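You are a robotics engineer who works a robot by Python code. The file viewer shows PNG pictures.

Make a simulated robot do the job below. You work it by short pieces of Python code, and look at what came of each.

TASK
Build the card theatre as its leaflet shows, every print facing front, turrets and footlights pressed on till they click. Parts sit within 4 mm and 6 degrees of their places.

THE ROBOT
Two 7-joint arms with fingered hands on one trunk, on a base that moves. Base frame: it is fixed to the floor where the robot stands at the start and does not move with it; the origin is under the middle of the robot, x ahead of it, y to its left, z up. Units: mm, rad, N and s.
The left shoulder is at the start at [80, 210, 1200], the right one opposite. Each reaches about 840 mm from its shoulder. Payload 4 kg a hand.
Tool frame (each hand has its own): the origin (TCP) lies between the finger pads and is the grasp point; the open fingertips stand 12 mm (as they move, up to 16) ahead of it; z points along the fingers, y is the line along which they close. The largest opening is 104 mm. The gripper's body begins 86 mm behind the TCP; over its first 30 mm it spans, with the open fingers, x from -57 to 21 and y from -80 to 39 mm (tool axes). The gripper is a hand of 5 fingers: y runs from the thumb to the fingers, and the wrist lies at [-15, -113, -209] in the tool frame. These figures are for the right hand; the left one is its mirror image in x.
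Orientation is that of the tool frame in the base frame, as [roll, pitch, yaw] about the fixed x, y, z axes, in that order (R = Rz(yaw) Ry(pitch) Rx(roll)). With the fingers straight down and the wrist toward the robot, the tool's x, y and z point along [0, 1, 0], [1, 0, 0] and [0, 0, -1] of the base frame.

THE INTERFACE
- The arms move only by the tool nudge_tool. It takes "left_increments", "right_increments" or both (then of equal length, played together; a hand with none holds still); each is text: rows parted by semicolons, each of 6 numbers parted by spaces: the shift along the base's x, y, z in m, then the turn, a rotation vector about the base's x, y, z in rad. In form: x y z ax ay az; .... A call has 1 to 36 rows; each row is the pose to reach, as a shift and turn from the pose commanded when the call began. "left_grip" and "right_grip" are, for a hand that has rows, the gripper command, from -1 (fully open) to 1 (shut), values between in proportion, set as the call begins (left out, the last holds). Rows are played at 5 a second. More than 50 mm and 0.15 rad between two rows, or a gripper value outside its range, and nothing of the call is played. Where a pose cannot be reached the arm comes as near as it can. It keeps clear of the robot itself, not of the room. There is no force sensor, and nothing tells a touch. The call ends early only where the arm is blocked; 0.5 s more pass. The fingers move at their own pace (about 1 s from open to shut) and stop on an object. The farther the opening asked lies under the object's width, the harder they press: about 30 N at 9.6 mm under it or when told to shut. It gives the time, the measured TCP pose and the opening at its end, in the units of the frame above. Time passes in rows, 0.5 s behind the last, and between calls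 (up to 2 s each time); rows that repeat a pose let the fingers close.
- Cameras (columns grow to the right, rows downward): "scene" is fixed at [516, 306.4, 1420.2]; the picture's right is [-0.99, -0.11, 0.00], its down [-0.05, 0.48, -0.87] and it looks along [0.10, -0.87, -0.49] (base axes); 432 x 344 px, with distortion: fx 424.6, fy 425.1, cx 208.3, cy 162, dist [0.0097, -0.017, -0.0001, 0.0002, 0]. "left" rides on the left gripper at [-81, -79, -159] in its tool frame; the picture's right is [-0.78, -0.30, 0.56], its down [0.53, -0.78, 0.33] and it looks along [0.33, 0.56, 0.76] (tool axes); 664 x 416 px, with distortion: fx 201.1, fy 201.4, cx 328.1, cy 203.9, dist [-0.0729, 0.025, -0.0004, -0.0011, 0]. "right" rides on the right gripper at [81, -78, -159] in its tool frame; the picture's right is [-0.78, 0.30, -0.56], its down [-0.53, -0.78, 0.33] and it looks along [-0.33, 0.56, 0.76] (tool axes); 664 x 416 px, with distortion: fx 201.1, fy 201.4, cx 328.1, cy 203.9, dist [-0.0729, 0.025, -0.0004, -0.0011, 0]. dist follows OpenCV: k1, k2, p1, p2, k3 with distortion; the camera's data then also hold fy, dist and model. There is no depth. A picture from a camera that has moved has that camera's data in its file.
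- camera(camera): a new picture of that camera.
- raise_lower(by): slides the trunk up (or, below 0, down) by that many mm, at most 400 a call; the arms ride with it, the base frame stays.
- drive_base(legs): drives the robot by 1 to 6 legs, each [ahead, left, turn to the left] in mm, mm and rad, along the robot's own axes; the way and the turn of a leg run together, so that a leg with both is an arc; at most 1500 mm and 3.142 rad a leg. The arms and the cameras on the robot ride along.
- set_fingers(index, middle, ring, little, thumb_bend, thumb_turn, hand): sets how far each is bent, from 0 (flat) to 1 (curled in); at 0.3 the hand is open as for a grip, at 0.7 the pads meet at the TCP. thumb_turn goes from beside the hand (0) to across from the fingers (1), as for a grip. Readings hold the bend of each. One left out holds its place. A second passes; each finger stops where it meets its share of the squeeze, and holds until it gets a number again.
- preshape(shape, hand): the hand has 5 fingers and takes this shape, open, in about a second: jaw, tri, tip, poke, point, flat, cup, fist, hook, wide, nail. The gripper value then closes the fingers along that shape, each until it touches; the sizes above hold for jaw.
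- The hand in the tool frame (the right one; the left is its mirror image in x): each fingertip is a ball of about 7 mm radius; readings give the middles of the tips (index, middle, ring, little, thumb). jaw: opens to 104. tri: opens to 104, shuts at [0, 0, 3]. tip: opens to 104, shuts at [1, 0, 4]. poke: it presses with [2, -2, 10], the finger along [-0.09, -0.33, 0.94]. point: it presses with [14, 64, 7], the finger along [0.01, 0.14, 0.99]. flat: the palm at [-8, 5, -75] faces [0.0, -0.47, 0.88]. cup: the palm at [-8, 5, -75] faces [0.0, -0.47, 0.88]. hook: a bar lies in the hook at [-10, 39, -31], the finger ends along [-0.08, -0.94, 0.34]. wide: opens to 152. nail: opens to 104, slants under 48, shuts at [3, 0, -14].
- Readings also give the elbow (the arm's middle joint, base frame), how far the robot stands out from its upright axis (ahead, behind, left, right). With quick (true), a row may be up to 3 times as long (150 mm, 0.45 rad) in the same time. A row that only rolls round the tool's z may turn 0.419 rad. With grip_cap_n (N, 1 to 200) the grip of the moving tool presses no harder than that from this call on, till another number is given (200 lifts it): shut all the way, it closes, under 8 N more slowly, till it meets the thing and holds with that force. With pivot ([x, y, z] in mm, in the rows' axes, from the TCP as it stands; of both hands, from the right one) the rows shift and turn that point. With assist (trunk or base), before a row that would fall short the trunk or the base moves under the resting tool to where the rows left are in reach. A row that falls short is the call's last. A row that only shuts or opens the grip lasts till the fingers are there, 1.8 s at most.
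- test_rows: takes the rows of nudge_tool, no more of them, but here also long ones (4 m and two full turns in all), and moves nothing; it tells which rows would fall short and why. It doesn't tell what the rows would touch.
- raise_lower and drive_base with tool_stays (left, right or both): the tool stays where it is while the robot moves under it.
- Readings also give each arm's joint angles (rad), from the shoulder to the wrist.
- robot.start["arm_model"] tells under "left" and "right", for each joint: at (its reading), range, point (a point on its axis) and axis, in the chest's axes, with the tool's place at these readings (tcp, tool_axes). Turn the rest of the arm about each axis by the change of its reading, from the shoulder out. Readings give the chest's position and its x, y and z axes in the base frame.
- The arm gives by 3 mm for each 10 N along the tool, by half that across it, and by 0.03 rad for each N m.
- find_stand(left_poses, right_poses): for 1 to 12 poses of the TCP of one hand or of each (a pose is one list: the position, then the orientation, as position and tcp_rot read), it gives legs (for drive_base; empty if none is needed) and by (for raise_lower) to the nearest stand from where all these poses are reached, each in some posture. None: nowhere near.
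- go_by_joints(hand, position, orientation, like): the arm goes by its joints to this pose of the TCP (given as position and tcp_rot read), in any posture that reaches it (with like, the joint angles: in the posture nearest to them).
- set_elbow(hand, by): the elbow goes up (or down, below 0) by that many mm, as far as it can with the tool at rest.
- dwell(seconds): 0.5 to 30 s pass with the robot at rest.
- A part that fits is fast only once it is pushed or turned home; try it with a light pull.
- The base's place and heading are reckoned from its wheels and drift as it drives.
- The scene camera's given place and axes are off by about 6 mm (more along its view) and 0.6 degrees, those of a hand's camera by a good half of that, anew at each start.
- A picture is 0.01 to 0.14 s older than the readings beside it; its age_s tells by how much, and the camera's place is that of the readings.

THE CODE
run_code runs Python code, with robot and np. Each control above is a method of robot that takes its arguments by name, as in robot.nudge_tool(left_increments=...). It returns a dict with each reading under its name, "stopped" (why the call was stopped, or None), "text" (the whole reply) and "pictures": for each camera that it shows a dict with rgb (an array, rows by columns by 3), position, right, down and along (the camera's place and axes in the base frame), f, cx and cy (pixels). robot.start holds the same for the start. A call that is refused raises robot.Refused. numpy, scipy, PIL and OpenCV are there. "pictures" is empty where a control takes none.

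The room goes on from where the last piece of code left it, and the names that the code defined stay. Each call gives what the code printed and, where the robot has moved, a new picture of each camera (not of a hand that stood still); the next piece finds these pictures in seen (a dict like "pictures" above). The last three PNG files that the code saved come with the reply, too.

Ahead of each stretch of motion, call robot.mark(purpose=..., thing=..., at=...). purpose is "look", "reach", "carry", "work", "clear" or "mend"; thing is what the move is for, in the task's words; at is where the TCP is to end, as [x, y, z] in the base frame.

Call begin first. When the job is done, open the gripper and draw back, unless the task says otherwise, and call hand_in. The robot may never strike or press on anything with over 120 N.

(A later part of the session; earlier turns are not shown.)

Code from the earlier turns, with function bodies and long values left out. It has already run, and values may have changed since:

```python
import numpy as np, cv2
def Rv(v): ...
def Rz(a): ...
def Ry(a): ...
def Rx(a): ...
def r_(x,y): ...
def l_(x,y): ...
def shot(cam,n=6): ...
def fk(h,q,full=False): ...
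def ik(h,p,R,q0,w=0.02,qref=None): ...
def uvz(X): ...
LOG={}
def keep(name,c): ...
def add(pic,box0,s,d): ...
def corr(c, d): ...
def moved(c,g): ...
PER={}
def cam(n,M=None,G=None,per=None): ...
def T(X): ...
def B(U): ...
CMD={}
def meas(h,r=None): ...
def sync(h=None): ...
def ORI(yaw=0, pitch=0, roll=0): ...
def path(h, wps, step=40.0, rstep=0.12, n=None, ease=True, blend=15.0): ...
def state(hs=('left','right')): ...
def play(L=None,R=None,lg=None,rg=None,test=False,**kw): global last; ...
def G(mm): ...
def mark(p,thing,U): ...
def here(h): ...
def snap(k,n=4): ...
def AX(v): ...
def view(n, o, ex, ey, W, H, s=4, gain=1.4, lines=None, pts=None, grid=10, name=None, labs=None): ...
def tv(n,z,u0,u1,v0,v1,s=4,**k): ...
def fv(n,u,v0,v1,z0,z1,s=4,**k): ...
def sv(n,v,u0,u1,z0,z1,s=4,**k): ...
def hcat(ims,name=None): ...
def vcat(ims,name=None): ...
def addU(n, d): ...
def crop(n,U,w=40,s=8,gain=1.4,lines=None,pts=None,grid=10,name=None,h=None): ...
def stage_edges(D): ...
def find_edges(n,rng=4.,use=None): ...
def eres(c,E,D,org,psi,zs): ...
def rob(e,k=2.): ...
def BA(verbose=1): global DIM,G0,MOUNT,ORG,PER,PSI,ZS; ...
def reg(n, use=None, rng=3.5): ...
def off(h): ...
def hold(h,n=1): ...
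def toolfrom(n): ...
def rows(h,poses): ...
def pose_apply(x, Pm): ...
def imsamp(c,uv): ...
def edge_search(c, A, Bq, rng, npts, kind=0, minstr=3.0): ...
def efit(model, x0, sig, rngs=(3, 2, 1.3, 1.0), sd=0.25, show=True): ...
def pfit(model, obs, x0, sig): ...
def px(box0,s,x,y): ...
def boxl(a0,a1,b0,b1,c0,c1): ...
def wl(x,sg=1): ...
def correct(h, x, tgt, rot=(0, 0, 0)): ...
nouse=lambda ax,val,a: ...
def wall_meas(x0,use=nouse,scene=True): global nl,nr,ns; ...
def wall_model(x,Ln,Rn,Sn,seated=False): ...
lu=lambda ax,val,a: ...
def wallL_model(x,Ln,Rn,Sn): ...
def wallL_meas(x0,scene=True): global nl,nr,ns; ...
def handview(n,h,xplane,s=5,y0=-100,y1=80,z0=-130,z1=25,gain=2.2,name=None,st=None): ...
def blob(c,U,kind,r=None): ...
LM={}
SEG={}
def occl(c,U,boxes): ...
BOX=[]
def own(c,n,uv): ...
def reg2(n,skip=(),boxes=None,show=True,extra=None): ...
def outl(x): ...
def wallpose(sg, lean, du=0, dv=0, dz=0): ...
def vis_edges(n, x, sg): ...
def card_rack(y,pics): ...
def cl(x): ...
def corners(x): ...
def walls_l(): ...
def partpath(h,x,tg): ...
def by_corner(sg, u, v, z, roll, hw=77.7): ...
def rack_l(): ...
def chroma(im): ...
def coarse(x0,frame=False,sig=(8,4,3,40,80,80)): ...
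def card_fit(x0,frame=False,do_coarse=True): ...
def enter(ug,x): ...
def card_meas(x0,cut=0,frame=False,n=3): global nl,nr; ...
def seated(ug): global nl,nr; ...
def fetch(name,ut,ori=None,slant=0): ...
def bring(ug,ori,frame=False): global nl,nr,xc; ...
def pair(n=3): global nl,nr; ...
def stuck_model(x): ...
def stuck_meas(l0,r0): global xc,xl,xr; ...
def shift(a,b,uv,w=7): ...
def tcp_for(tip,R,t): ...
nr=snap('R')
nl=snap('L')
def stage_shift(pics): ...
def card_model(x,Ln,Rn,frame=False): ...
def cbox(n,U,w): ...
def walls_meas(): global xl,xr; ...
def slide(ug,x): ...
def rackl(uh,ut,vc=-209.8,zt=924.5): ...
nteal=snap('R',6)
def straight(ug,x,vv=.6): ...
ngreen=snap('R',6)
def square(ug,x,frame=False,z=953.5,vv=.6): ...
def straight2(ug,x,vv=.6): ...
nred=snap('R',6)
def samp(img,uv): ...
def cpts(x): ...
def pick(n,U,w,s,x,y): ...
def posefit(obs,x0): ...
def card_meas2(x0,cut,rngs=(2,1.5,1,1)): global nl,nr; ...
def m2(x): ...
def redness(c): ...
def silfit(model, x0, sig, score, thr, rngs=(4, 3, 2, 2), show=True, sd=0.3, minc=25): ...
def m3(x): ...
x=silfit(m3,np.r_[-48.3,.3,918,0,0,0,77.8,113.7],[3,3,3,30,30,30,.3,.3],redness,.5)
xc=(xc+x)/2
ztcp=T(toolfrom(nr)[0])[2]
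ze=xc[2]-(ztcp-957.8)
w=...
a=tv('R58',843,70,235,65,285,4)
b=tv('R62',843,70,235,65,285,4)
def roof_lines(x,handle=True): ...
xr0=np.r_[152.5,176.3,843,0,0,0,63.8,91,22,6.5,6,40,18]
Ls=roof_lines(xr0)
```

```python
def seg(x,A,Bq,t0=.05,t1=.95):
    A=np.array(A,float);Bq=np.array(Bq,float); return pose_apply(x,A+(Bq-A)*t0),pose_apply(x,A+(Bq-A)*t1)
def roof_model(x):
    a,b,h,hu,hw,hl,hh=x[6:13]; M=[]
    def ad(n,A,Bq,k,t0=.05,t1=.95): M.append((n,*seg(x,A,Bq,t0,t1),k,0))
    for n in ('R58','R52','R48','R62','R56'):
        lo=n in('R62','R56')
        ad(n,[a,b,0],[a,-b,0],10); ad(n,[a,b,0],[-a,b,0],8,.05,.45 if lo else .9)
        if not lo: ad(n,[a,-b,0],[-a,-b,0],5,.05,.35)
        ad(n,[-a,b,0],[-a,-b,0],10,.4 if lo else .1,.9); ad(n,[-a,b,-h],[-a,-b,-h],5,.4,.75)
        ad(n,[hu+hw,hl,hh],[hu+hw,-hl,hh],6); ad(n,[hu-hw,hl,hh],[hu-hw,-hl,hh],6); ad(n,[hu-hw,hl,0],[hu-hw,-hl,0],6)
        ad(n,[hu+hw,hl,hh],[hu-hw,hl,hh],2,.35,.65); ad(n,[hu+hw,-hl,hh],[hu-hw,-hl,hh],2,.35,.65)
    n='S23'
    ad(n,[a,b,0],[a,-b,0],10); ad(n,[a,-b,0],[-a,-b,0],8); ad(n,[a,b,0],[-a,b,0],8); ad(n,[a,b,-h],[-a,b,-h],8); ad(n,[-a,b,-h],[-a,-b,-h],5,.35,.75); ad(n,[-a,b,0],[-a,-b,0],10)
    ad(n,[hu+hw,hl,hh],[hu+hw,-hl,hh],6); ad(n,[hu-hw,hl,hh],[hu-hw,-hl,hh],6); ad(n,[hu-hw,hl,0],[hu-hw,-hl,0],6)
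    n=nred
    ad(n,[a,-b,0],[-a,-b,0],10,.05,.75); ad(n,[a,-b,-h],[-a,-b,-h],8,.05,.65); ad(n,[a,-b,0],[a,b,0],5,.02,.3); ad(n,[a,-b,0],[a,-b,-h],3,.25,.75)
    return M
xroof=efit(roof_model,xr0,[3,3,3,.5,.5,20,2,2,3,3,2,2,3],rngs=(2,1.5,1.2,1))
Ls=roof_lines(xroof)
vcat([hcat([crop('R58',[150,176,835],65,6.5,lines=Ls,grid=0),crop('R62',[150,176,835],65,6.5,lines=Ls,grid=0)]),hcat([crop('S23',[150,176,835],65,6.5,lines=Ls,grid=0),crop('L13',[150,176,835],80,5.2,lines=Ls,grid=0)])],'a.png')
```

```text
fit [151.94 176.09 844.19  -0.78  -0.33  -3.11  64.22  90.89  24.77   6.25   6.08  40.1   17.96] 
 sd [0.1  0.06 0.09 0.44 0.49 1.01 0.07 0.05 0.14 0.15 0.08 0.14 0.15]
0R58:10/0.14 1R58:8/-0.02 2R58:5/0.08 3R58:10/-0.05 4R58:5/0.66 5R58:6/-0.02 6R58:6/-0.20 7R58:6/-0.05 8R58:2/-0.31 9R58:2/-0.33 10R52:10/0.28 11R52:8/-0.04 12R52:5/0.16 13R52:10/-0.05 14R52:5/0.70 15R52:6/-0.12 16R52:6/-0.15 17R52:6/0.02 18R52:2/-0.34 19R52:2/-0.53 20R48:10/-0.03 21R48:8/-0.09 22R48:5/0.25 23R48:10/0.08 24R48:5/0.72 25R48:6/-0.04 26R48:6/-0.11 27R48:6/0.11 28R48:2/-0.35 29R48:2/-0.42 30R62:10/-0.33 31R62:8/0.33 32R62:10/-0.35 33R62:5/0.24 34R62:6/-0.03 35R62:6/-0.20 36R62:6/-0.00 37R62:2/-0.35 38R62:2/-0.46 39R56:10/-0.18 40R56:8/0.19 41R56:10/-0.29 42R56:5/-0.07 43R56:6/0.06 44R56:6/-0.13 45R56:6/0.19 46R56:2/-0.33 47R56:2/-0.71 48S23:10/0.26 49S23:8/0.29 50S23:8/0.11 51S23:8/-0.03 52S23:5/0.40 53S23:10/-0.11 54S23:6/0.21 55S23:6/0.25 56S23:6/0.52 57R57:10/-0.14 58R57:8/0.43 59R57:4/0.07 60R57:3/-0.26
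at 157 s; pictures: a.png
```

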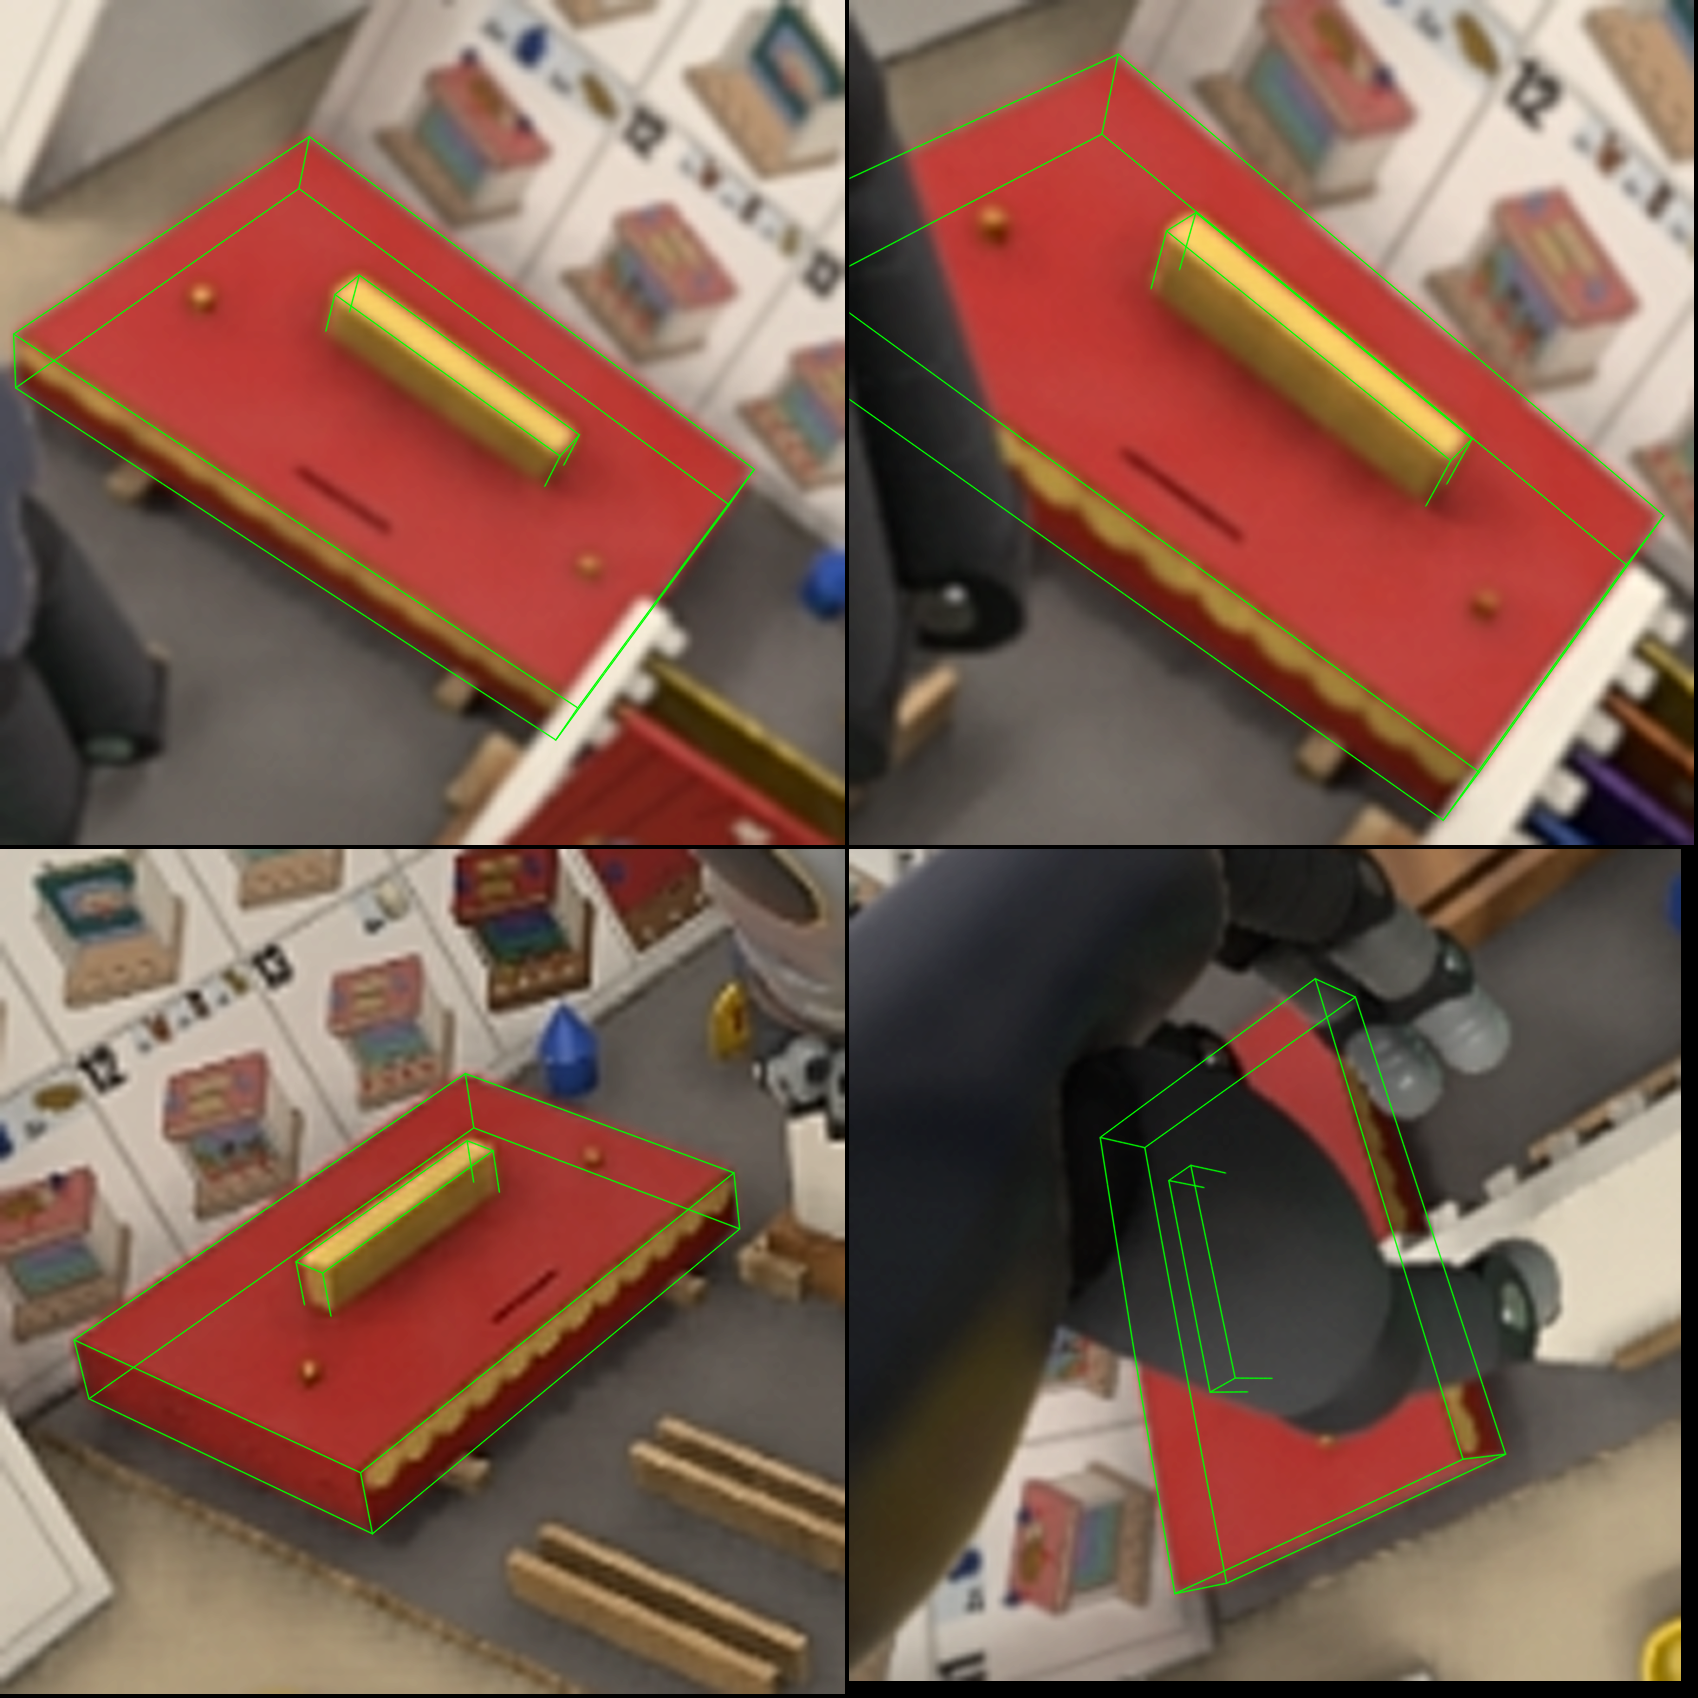

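```python
pl_=here('left'); pr_=here('right')
oL=np.array([-1.0,0,1.8])
Hc=pose_apply(xroof,[xroof[9],0,0]); print(Hc)
Lw=[(pl_+[60,0,8],ORI(-40)),(np.array([140,176,915]),ORI(-3)),(np.array([Hc[0],Hc[1],885])-oL,ORI(0))]
Rw=[(pr_+[0,-3,16],None),(np.array([-45,-100,990]),ORI(25)),(np.array([-25,-205,960]),ORI(62)),(np.array([-20,-215,905]),ORI(70))]
Lp=path('left',Lw,step=38); Rp=path('right',Rw,step=38); n=max(len(Lp),len(Rp)); print(len(Lp),len(Rp))
Lp=path('left',Lw,n=n); Rp=path('right',Rw,n=n)
r=play(Lp,Rp,test=True)
```

```text
[158.19 176.07 844.19]
11 13
every row is in reach
left fingertips at the last pose, as now bent (base frame): [[881.0, -454.0, 880.0], [888.0, -438.0, 881.0], [869.0, -411.0, 941.0], [872.0, -401.0, 947.0], [844.0, -428.0, 882.0]]
right fingertips at the last pose, as now bent (base frame): [[542.0, -706.0, 903.0], [555.0, -718.0, 903.0], [554.0, -742.0, 964.0], [561.0, -750.0, 970.0], [533.0, -728.0, 904.0]]
at 157 s; pictures: scene
```

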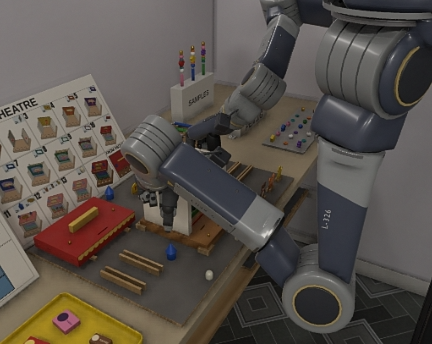

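```python
Lw=[(pl_+[60,0,8],ORI(-40)),(np.array([142,176,912]),ORI(-3)),(np.array([Hc[0],Hc[1],880])-oL,ORI(0)),(np.array([Hc[0],Hc[1],858.3])-oL,ORI(0))]
n=14
Lp=path('left',Lw,n=n); Rp=path('right',Rw,n=n)
mark('reach','roof',[Hc[0],Hc[1],858.3])
r=play(Lp,Rp); print(r['left_fingertips'])
pl0=PER[nl]; nl=snap('L',4); nr=snap('R',4); PER[nl]=np.zeros(6); PER[nr]=np.zeros(6); reg2(nl,skip=('back',)); reg2(nr,skip=('back',))
print(T(toolfrom(nl)[0]))
hcat([crop(nl,[150,176,845],150,3,lines=roof_lines(xroof),grid=0),crop(nr,[0,0,900],150,3,grid=0)],'a.png')
```

```text
t 162.3 chest z 1291.3
left at [156.17 175.54 858.7 ] off [-3.02 -0.52  2.2 ] rot off [ 0.01  5.59 -2.01] gap 28.1 q [ 0.38  0.65 -0.76  1.1   0.23 -0.98  0.34] elb [-244.  287. 1041.]
right at [ -20.02 -213.5   907.  ] off [-0.02  1.5   2.  ] rot off [ 2.43 -0.89 -3.74] gap 7.9 q [ 1.09  0.59 -1.13  1.53  1.13 -1.48 -1.09] elb [-338. -364. 1036.]
[[-8.8, 21.5, 5.1], [9.4, 22.1, 4.0], [25.0, -7.1, -55.6], [36.5, -8.3, -61.9], [0.4, -22.5, 2.4]]
pic L62
pic R63
L62 per [ 0.7   0.72 -0.38 -1.18  1.21  0.19] rpegR:2/0.2 left:1/0.0
R63 per [ 1.37  0.51  0.72 -1.18  4.3  -0.49] fl2:2/0.8 fl3:2/1.1 peg1:2/0.1 peg2:2/0.2 peg3:2/0.2 peg4:2/0.1 front:8/0.2 left:1/0.1 right:6/0.2 fs-1:2/0.1 fe-1-1:1/0.0 fe-11:1/0.3 fs0:2/0.0 fe0-1:1/0.0 fe01:1/0.1 fs1:2/0.0 fe1-1:1/0.1 fe11:1/0.1
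[154.93 175.2  858.2 ]
at 162 s; pictures: scene, right, left, a.png
```

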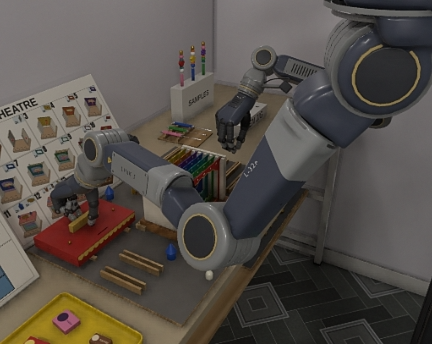

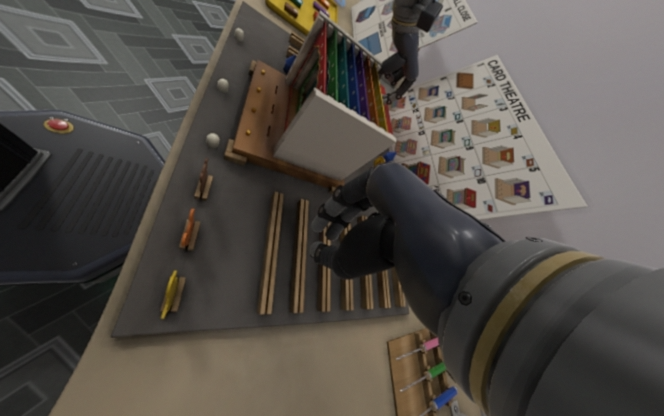

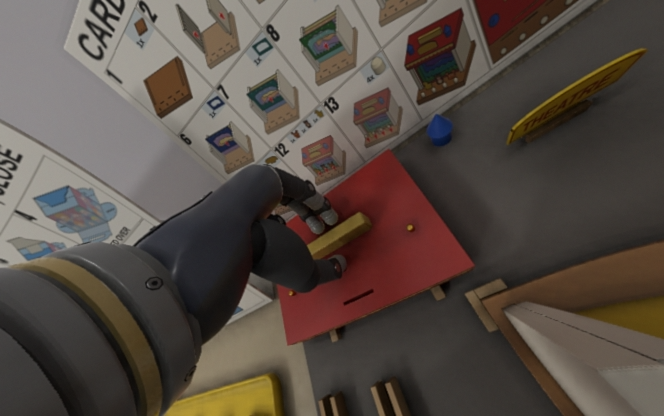

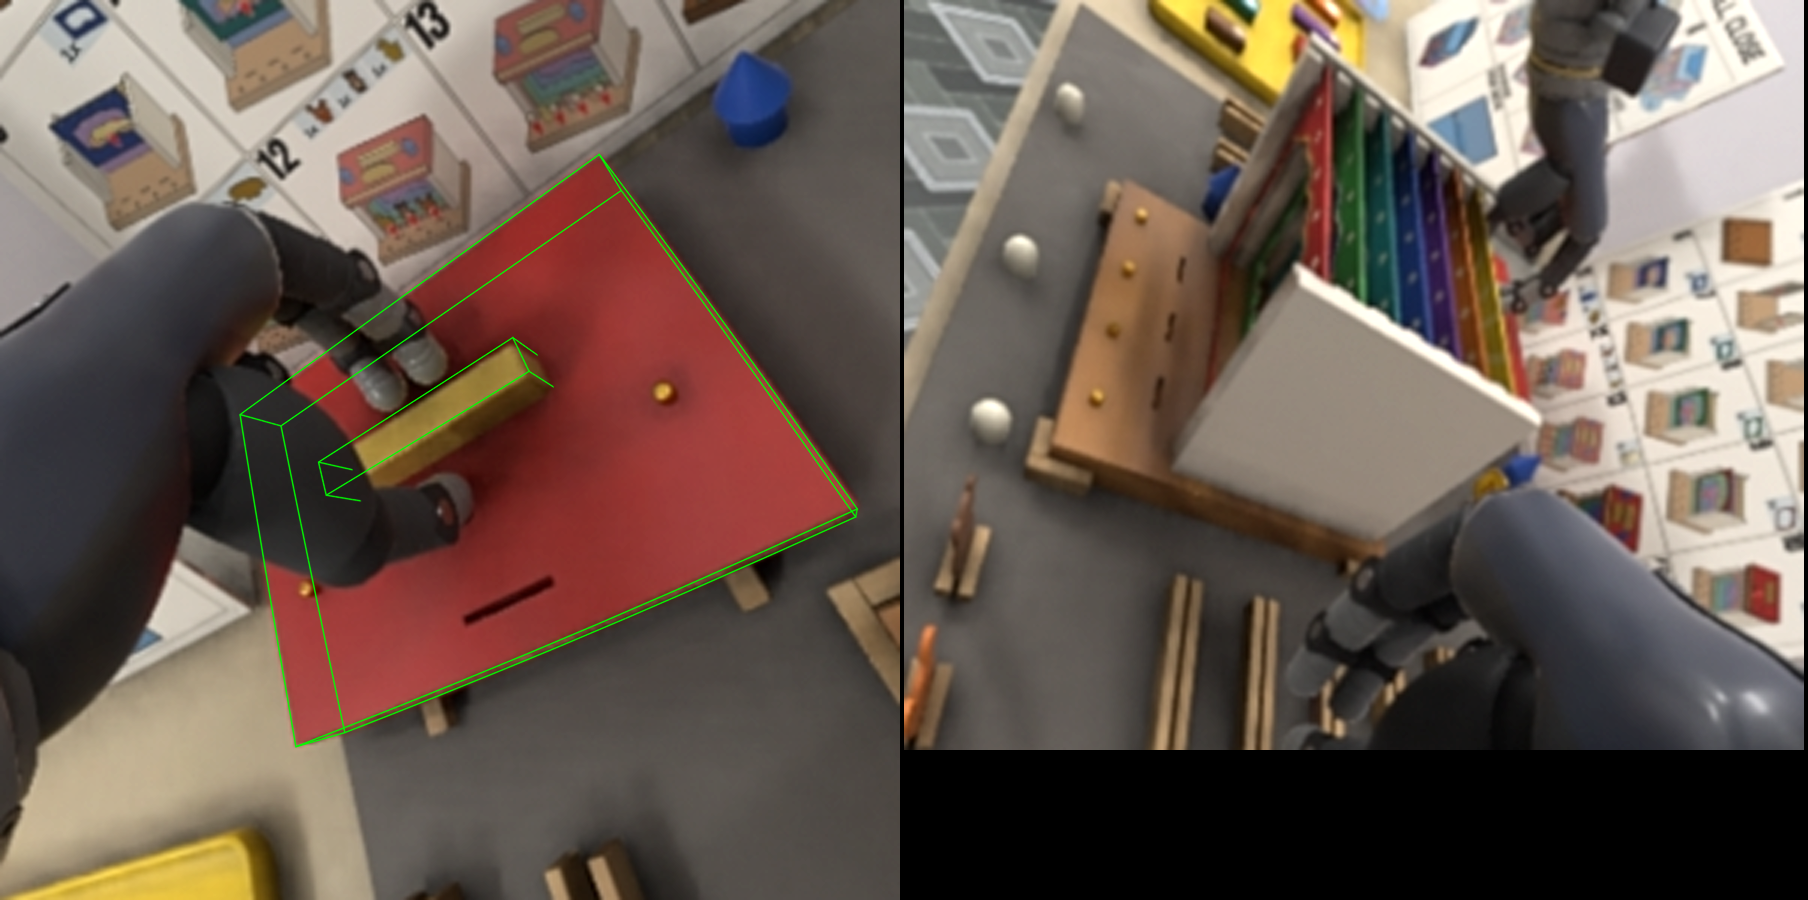

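```python
nroof0=nl
mark('reach','roof',[158.2,176.1,858.3])
p=here('left')
r=play([(B(p+[2.3,.3,0]),CMD['left'][1])],None,lg=1,grip_cap_n=15); print(r['left_fingertips'])
if r['left_opening']>14: 
    r=play(hold('left'),None); print(r['left_fingertips'])
```

```text
t 162.9 chest z 1291.3
left at [159.29 177.39 857.5 ] off [-2.2   1.02  1.  ] rot off [ 0.01  5.59 -2.01] gap 13.0 q [ 0.37  0.66 -0.76  1.09  0.23 -0.98  0.34] elb [-241.  285. 1046.]
[[-9.1, 12.7, 5.0], [9.2, 14.1, 4.2], [25.0, -7.1, -55.6], [36.5, -8.3, -61.9], [0.3, -16.5, 2.6]]
Traceback (most recent call last):
  File "code119", line 5, in <module>
    if r['left_opening']>14:
       ~^^^^^^^^^^^^^^^^
KeyError: 'left_opening'
at 163 s; pictures: scene, left
```

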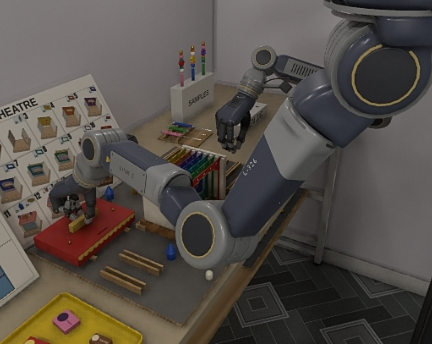

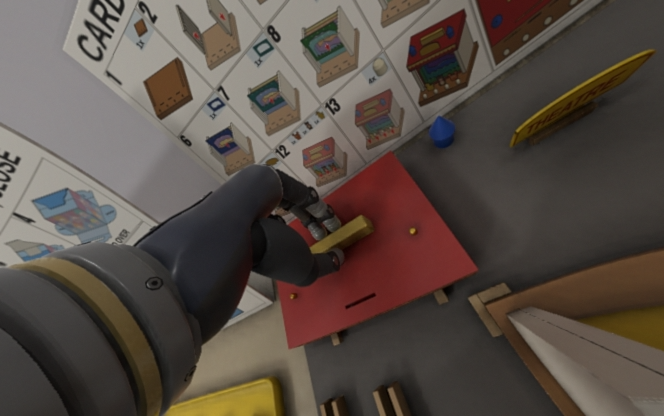

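```python
pl0=PER[nl]; nl=snap('L',4); PER[nl]=pl0.copy()
st=LOG[nl]['state']; print({k:v for k,v in st.items() if 'left' in k and k!='text'})
def roof_modelL(x,n):
    a,b=64.22,90.89; M=[]
    def ad(A,Bq,k,t0=.05,t1=.95): M.append((n,*seg(x,A,Bq,t0,t1),k,0))
    ad([a,-b,0],[a,b,0],6,.03,.33); ad([a,-b,0],[-a,-b,0],12); ad([-a,-b,0],[-a,b,0],14); ad([-a,b,0],[a,b,0],5,.04,.35)
    return M
xh=efit(lambda x:roof_modelL(x,nl),xroof[:6],[3,3,3,20,20,20],rngs=(4,2,1.5,1))
xh0=efit(lambda x:roof_modelL(x,nroof0),xroof[:6],[3,3,3,20,20,20],rngs=(4,2,1.5,1))
crop(nl,[150,176,845],150,3,lines=roof_lines(np.r_[xh,xroof[6:]]),grid=0,name='a.png')
```

```text
pic L63
{'left_position': [866.2, -437.0, 857.5], 'left_tcp_rot': [-3.136, 0.0, 1.146], 'left_finger_gap': 13.0, 'left_shape': 'tri', 'left_bend': [0.64, 0.65, 0.95, 0.96, 0.64, 1.0], 'left_fingertips': [[-9.1, 12.7, 5.0], [9.2, 14.1, 4.2], [25.0, -7.1, -55.6], [36.5, -8.3, -61.9], [0.3, -16.5, 2.6]], 'left_joint angles': [0.37, 0.658, -0.759, 1.086, 0.234, -0.977, 0.34], 'left_elbow': [545.0, -174.5, 1045.6], "left joints allow a turn about the tool's z of": [1.396, -1.571], 'trunk travel left (down, up)': [-665.0, 175.0]}
fit [150.48 176.15 844.38  -4.76   1.04  -0.43] 
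 sd [0.07 0.08 0.25 6.84 8.49 1.18]
0L63:6/-0.02 1L63:12/-0.00 2L63:10/-0.03 3L63:5/-0.02
fit [150.89 175.8  844.95  -6.03   2.69  -1.53] 
 sd [0.07 0.08 0.26 6.9  8.45 1.06]
0L62:6/0.02 1L62:12/0.04 2L62:14/-0.02 3L62:5/0.01
at 163 s; pictures: a.png
```

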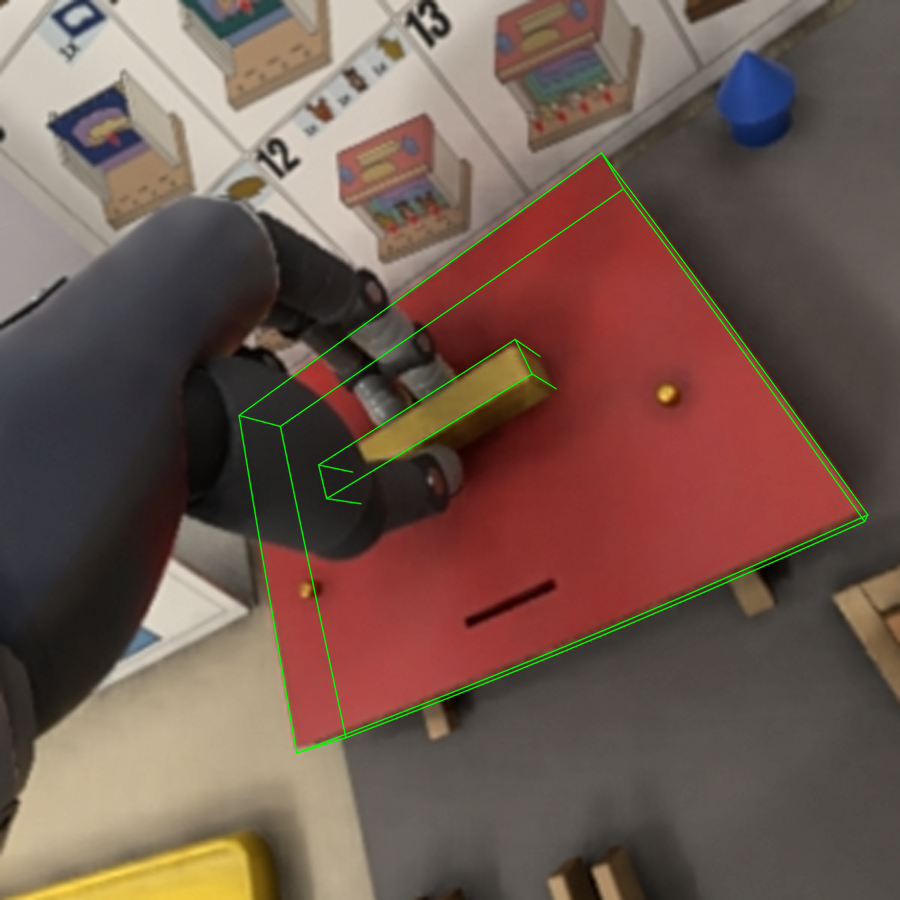

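```python
p=here('left'); tool0=T(toolfrom(nl)[0]); print(p,tool0)
d=np.array([0,0,958+24.7])-np.array([151.2,176.1,844.2])
pe=p+d; print(pe)
Lw=[(p+[0,0,22],None),(p+[-6,0,122],None),(p+[-32,-18,152],None),(pe+[18,20,12],None),(pe,None)]
Lp=path('left',Lw,step=34)
mark('carry','roof',pe)
r=play(Lp,None); print(r['left_fingertips'])
pr0=PER[nr]; nl=snap('L',4); nr=snap('R',4); PER[nl]=np.zeros(6); PER[nr]=pr0.copy()
xg=np.r_[0,0,982.7,0,0,0,xroof[6:]]
hcat([crop(nl,[0,0,960],150,3,lines=roof_lines(xg),grid=0),crop(nr,[0,0,940],130,3.5,lines=roof_lines(xg),grid=0)],'a.png')
```

```text
[161.49 176.37 856.5 ] [158.05 177.04 857.  ]
[ 10.29   0.27 995.  ]
t 166.6 chest z 1291.4
left at [  8.71  -1.22 995.8 ] off [-1.58 -1.49  0.8 ] rot off [ 1.    1.59 -2.01] gap 4.0 q [ 0.07  0.64 -0.9   1.74  0.02 -1.7   0.85] elb [-226.  238. 1041.]
[[-9.9, 6.8, 4.1], [10.3, 7.6, 2.6], [25.0, -3.2, -66.1], [37.3, -7.0, -71.0], [0.5, -13.9, 2.8]]
pic L64
pic R64
at 167 s; pictures: scene, left, a.png
```

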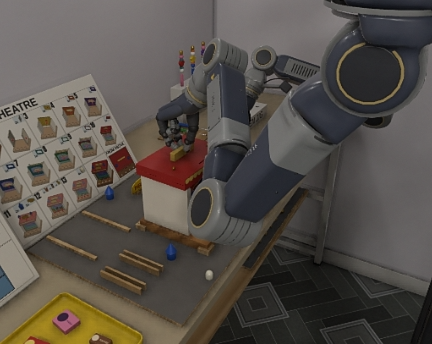

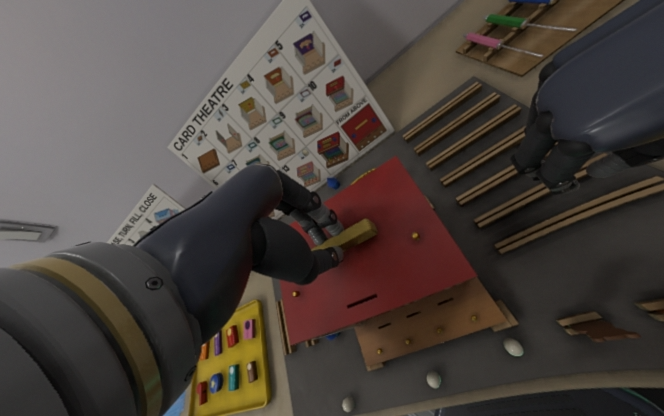

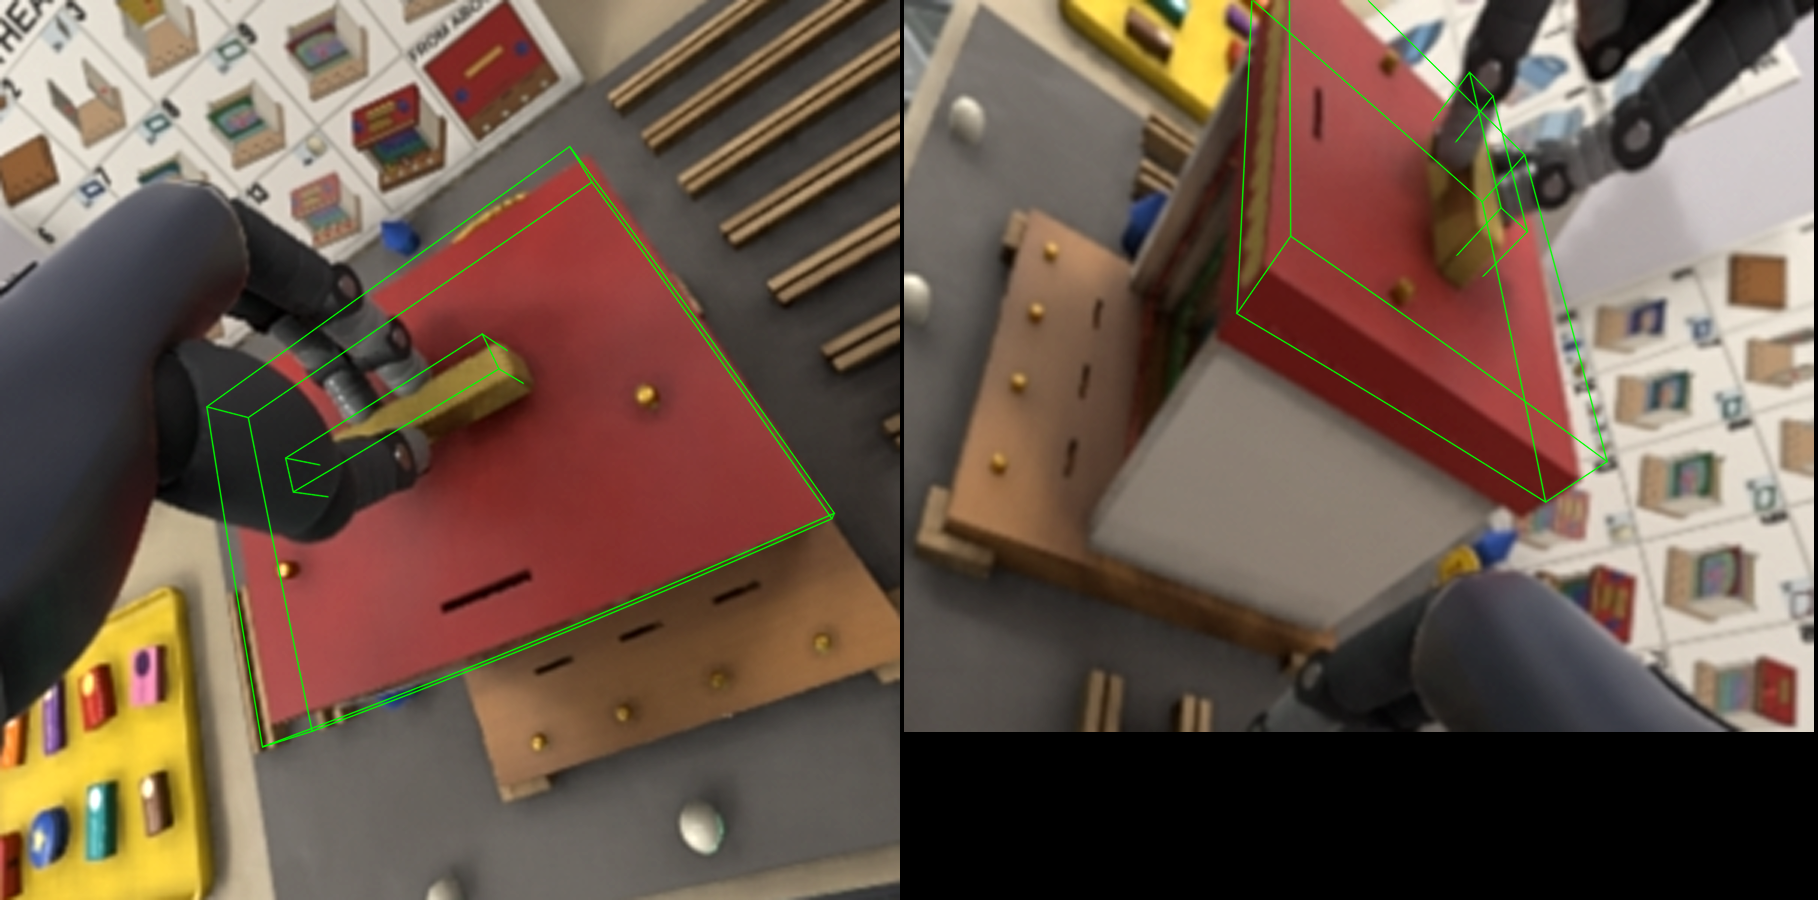

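```python
for k in ('rpegL','rpegR'): LM.pop(k,None)
print(BOX if 'BOX' in globals() else None); print(SEG.keys() if hasattr(SEG,'keys') else SEG)
reg2(nl,skip=('back','left','right','fl4')); reg2(nr,skip=('back','left','fl4'))
print(T(toolfrom(nl)[0]))
ns=snap('S')
xg=np.r_[1,-1,973,0,0,0,xroof[6:]]
hcat([crop(nl,[0,0,960],150,3,lines=roof_lines(xg),grid=0),crop(nr,[0,0,960],100,4.5,lines=roof_lines(xg),grid=0)],'a.png')
crop(ns,[0,0,940],55,10,lines=roof_lines(xg),grid=0,name='b.png')
```

```text
[([-61, 66, np.float64(832.8327153775124)], [61, 88, 951]), ([-61, -88, np.float64(832.8327153775124)], [61, -66, 951])]
dict_keys(['front', 'back', 'left', 'right', 'fs-1', 'fe-1-1', 'fe-11', 'fs0', 'fe0-1', 'fe01', 'fs1', 'fe1-1', 'fe11'])
L64 per [-0.23  0.42  0.42 -0.49 -1.2   0.35] fl2:2/0.6 fl3:2/0.8 peg1:2/0.1 peg2:2/0.3 peg3:2/0.1 peg4:2/0.0 front:8/0.1 fs-1:2/0.1 fe-1-1:1/0.1 fe-11:1/0.0 fs0:2/0.1 fe0-1:1/0.1 fe01:1/0.1 fs1:2/0.0 fe1-1:1/0.4 fe11:1/0.1
R64 per [ 1.33  0.43  0.74 -1.46  4.24 -0.67] fl2:2/0.9 fl3:2/1.1 peg1:2/0.2 peg2:2/0.2 peg3:2/0.1 peg4:2/0.1 front:8/0.2 right:6/0.2 fs-1:2/0.1 fe-1-1:1/0.0 fe-11:1/0.2 fs0:2/0.1 fe0-1:1/0.2 fe01:1/0.0 fs1:2/0.0 fe1-1:1/0.0 fe11:1/0.1
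[  8.68  -0.45 995.59]
pic S24
at 167 s; pictures: a.png, b.png
```

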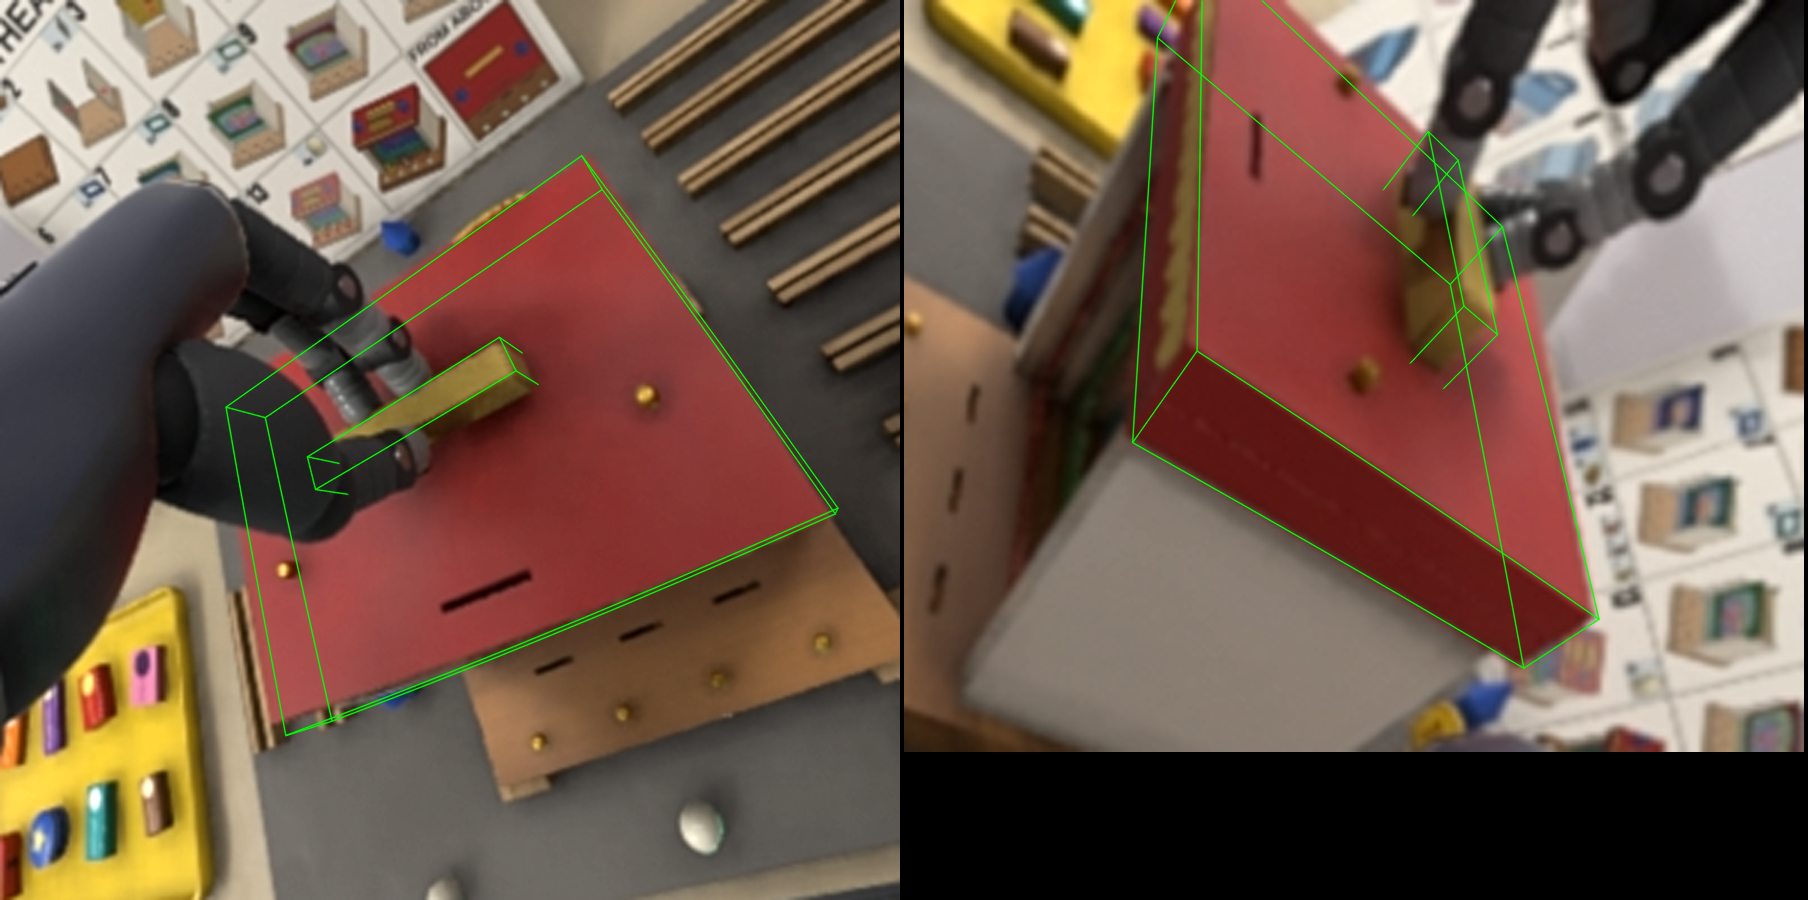

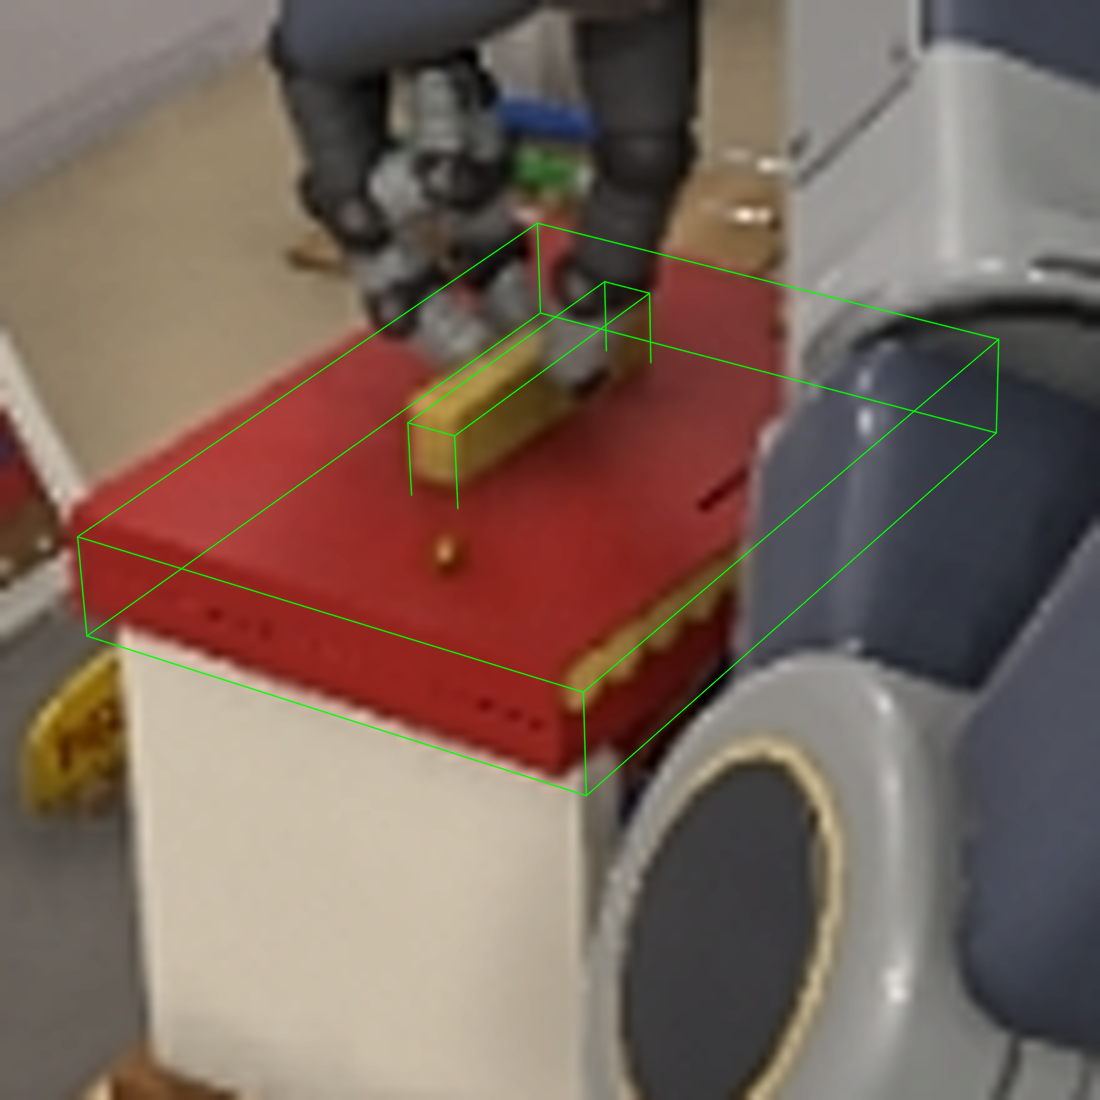

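```python
A_,B_,H_=64.22,90.89,24.6
def roof_model2(x,Ln,Rn,Sn=None):
    a,b,h=A_,B_,H_; M=[]
    def ad(n,A,Bq,k,t0=.05,t1=.95):
        if n: M.append((n,*seg(x,A,Bq,t0,t1),k,0))
    ad(Ln,[a,-b,0],[a,b,0],6,.03,.33); ad(Ln,[a,-b,0],[-a,-b,0],10); ad(Ln,[-a,-b,0],[-a,b,0],10); ad(Ln,[-a,b,0],[a,b,0],4,.04,.35)
    ad(Rn,[a,-b,0],[-a,-b,0],10); ad(Rn,[a,-b,-h],[-a,-b,-h],10); ad(Rn,[a,-b,0],[a,b,0],6,.03,.6); ad(Rn,[a,-b,0],[a,-b,-h],3,.2,.8); ad(Rn,[-a,b,0],[a,b,0],5,.3,.7); ad(Rn,[-a,-b,0],[-a,b,0],8,.05,.7)
    ad(Sn,[a,b,0],[a,-b,0],5,.03,.45); ad(Sn,[a,b,-h],[-a,b,-h],8,.15,.95); ad(Sn,[a,b,0],[-a,b,0],8); ad(Sn,[a,b,0],[a,b,-h],3,.2,.8)
    return M
obs=[(nl,[A_,-B_,0],pick(nl,[0,0,960],150,3,588,157)),(nl,[-A_,-B_,0],pick(nl,[0,0,960],150,3,833,503)),(nl,[-A_,B_,0],pick(nl,[0,0,960],150,3,272,725)),
 (nr,[A_,-B_,0],pick(nr,[0,0,960],100,4.5,1596-904,616)),(nr,[A_,-B_,-H_],pick(nr,[0,0,960],100,4.5,1526-904,668)),(nr,[-A_,-B_,-H_],pick(nr,[0,0,960],100,4.5,1134-904,445)),(nr,[-A_,-B_,0],pick(nr,[0,0,960],100,4.5,1190-904,355)),
 (ns,[A_,B_,0],pick(ns,[0,0,940],55,10,70,508)),(ns,[-A_,B_,-H_],pick(ns,[0,0,940],55,10,560,776))]
x1=posefit(obs,xg)
xh=efit(lambda x:roof_model2(x,nl,nr,ns),x1,[3,3,3,30,30,30],rngs=(2,1.5,1,1))
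def rcorn(x): return np.array([pose_apply(x,[s*A_,t*B_,-H_]) for s,t in((-1,1),(1,1),(-1,-1),(1,-1))])
print(rcorn(xh))
Ls=roof_lines(np.r_[xh,xroof[6:]])
hcat([crop(nl,[0,0,960],150,3,lines=Ls,grid=0),crop(nr,[0,0,960],100,4.5,lines=Ls,grid=0)],'a.png')
crop(ns,[0,0,940],55,10,lines=Ls,grid=0,name='b.png')
```

```text
[  2.96  -1.21 974.86  34.11 -10.5  -16.29] [-1.3 -1.3 -0.3  1.6  0.2  0.6  0.6  1.8 -0.4  0.6 -0.5 -0.2  0.8  0.4 -0.4 -0.1  0.6 -0.1]
fit [  2.76  -0.91 974.78  26.06  -6.61 -31.67] 
 sd [0.06 0.06 0.06 0.82 1.33 1.02]
0L64:6/-0.09 1L64:10/0.11 2L64:10/-0.07 3L64:4/0.66 4R64:10/-0.26 5R64:10/0.19 6R64:6/0.37 8R64:5/-0.36 9R64:8/0.02 10S24:5/0.06 11S24:8/-0.06 12S24:8/0.08 13S24:3/0.15
[[-58.38  92.58 952.17]
 [ 69.99  88.5  952.96]
 [-64.12 -89.05 947.41]
 [ 64.25 -93.13 948.21]]
at 167 s; pictures: a.png, b.png
```

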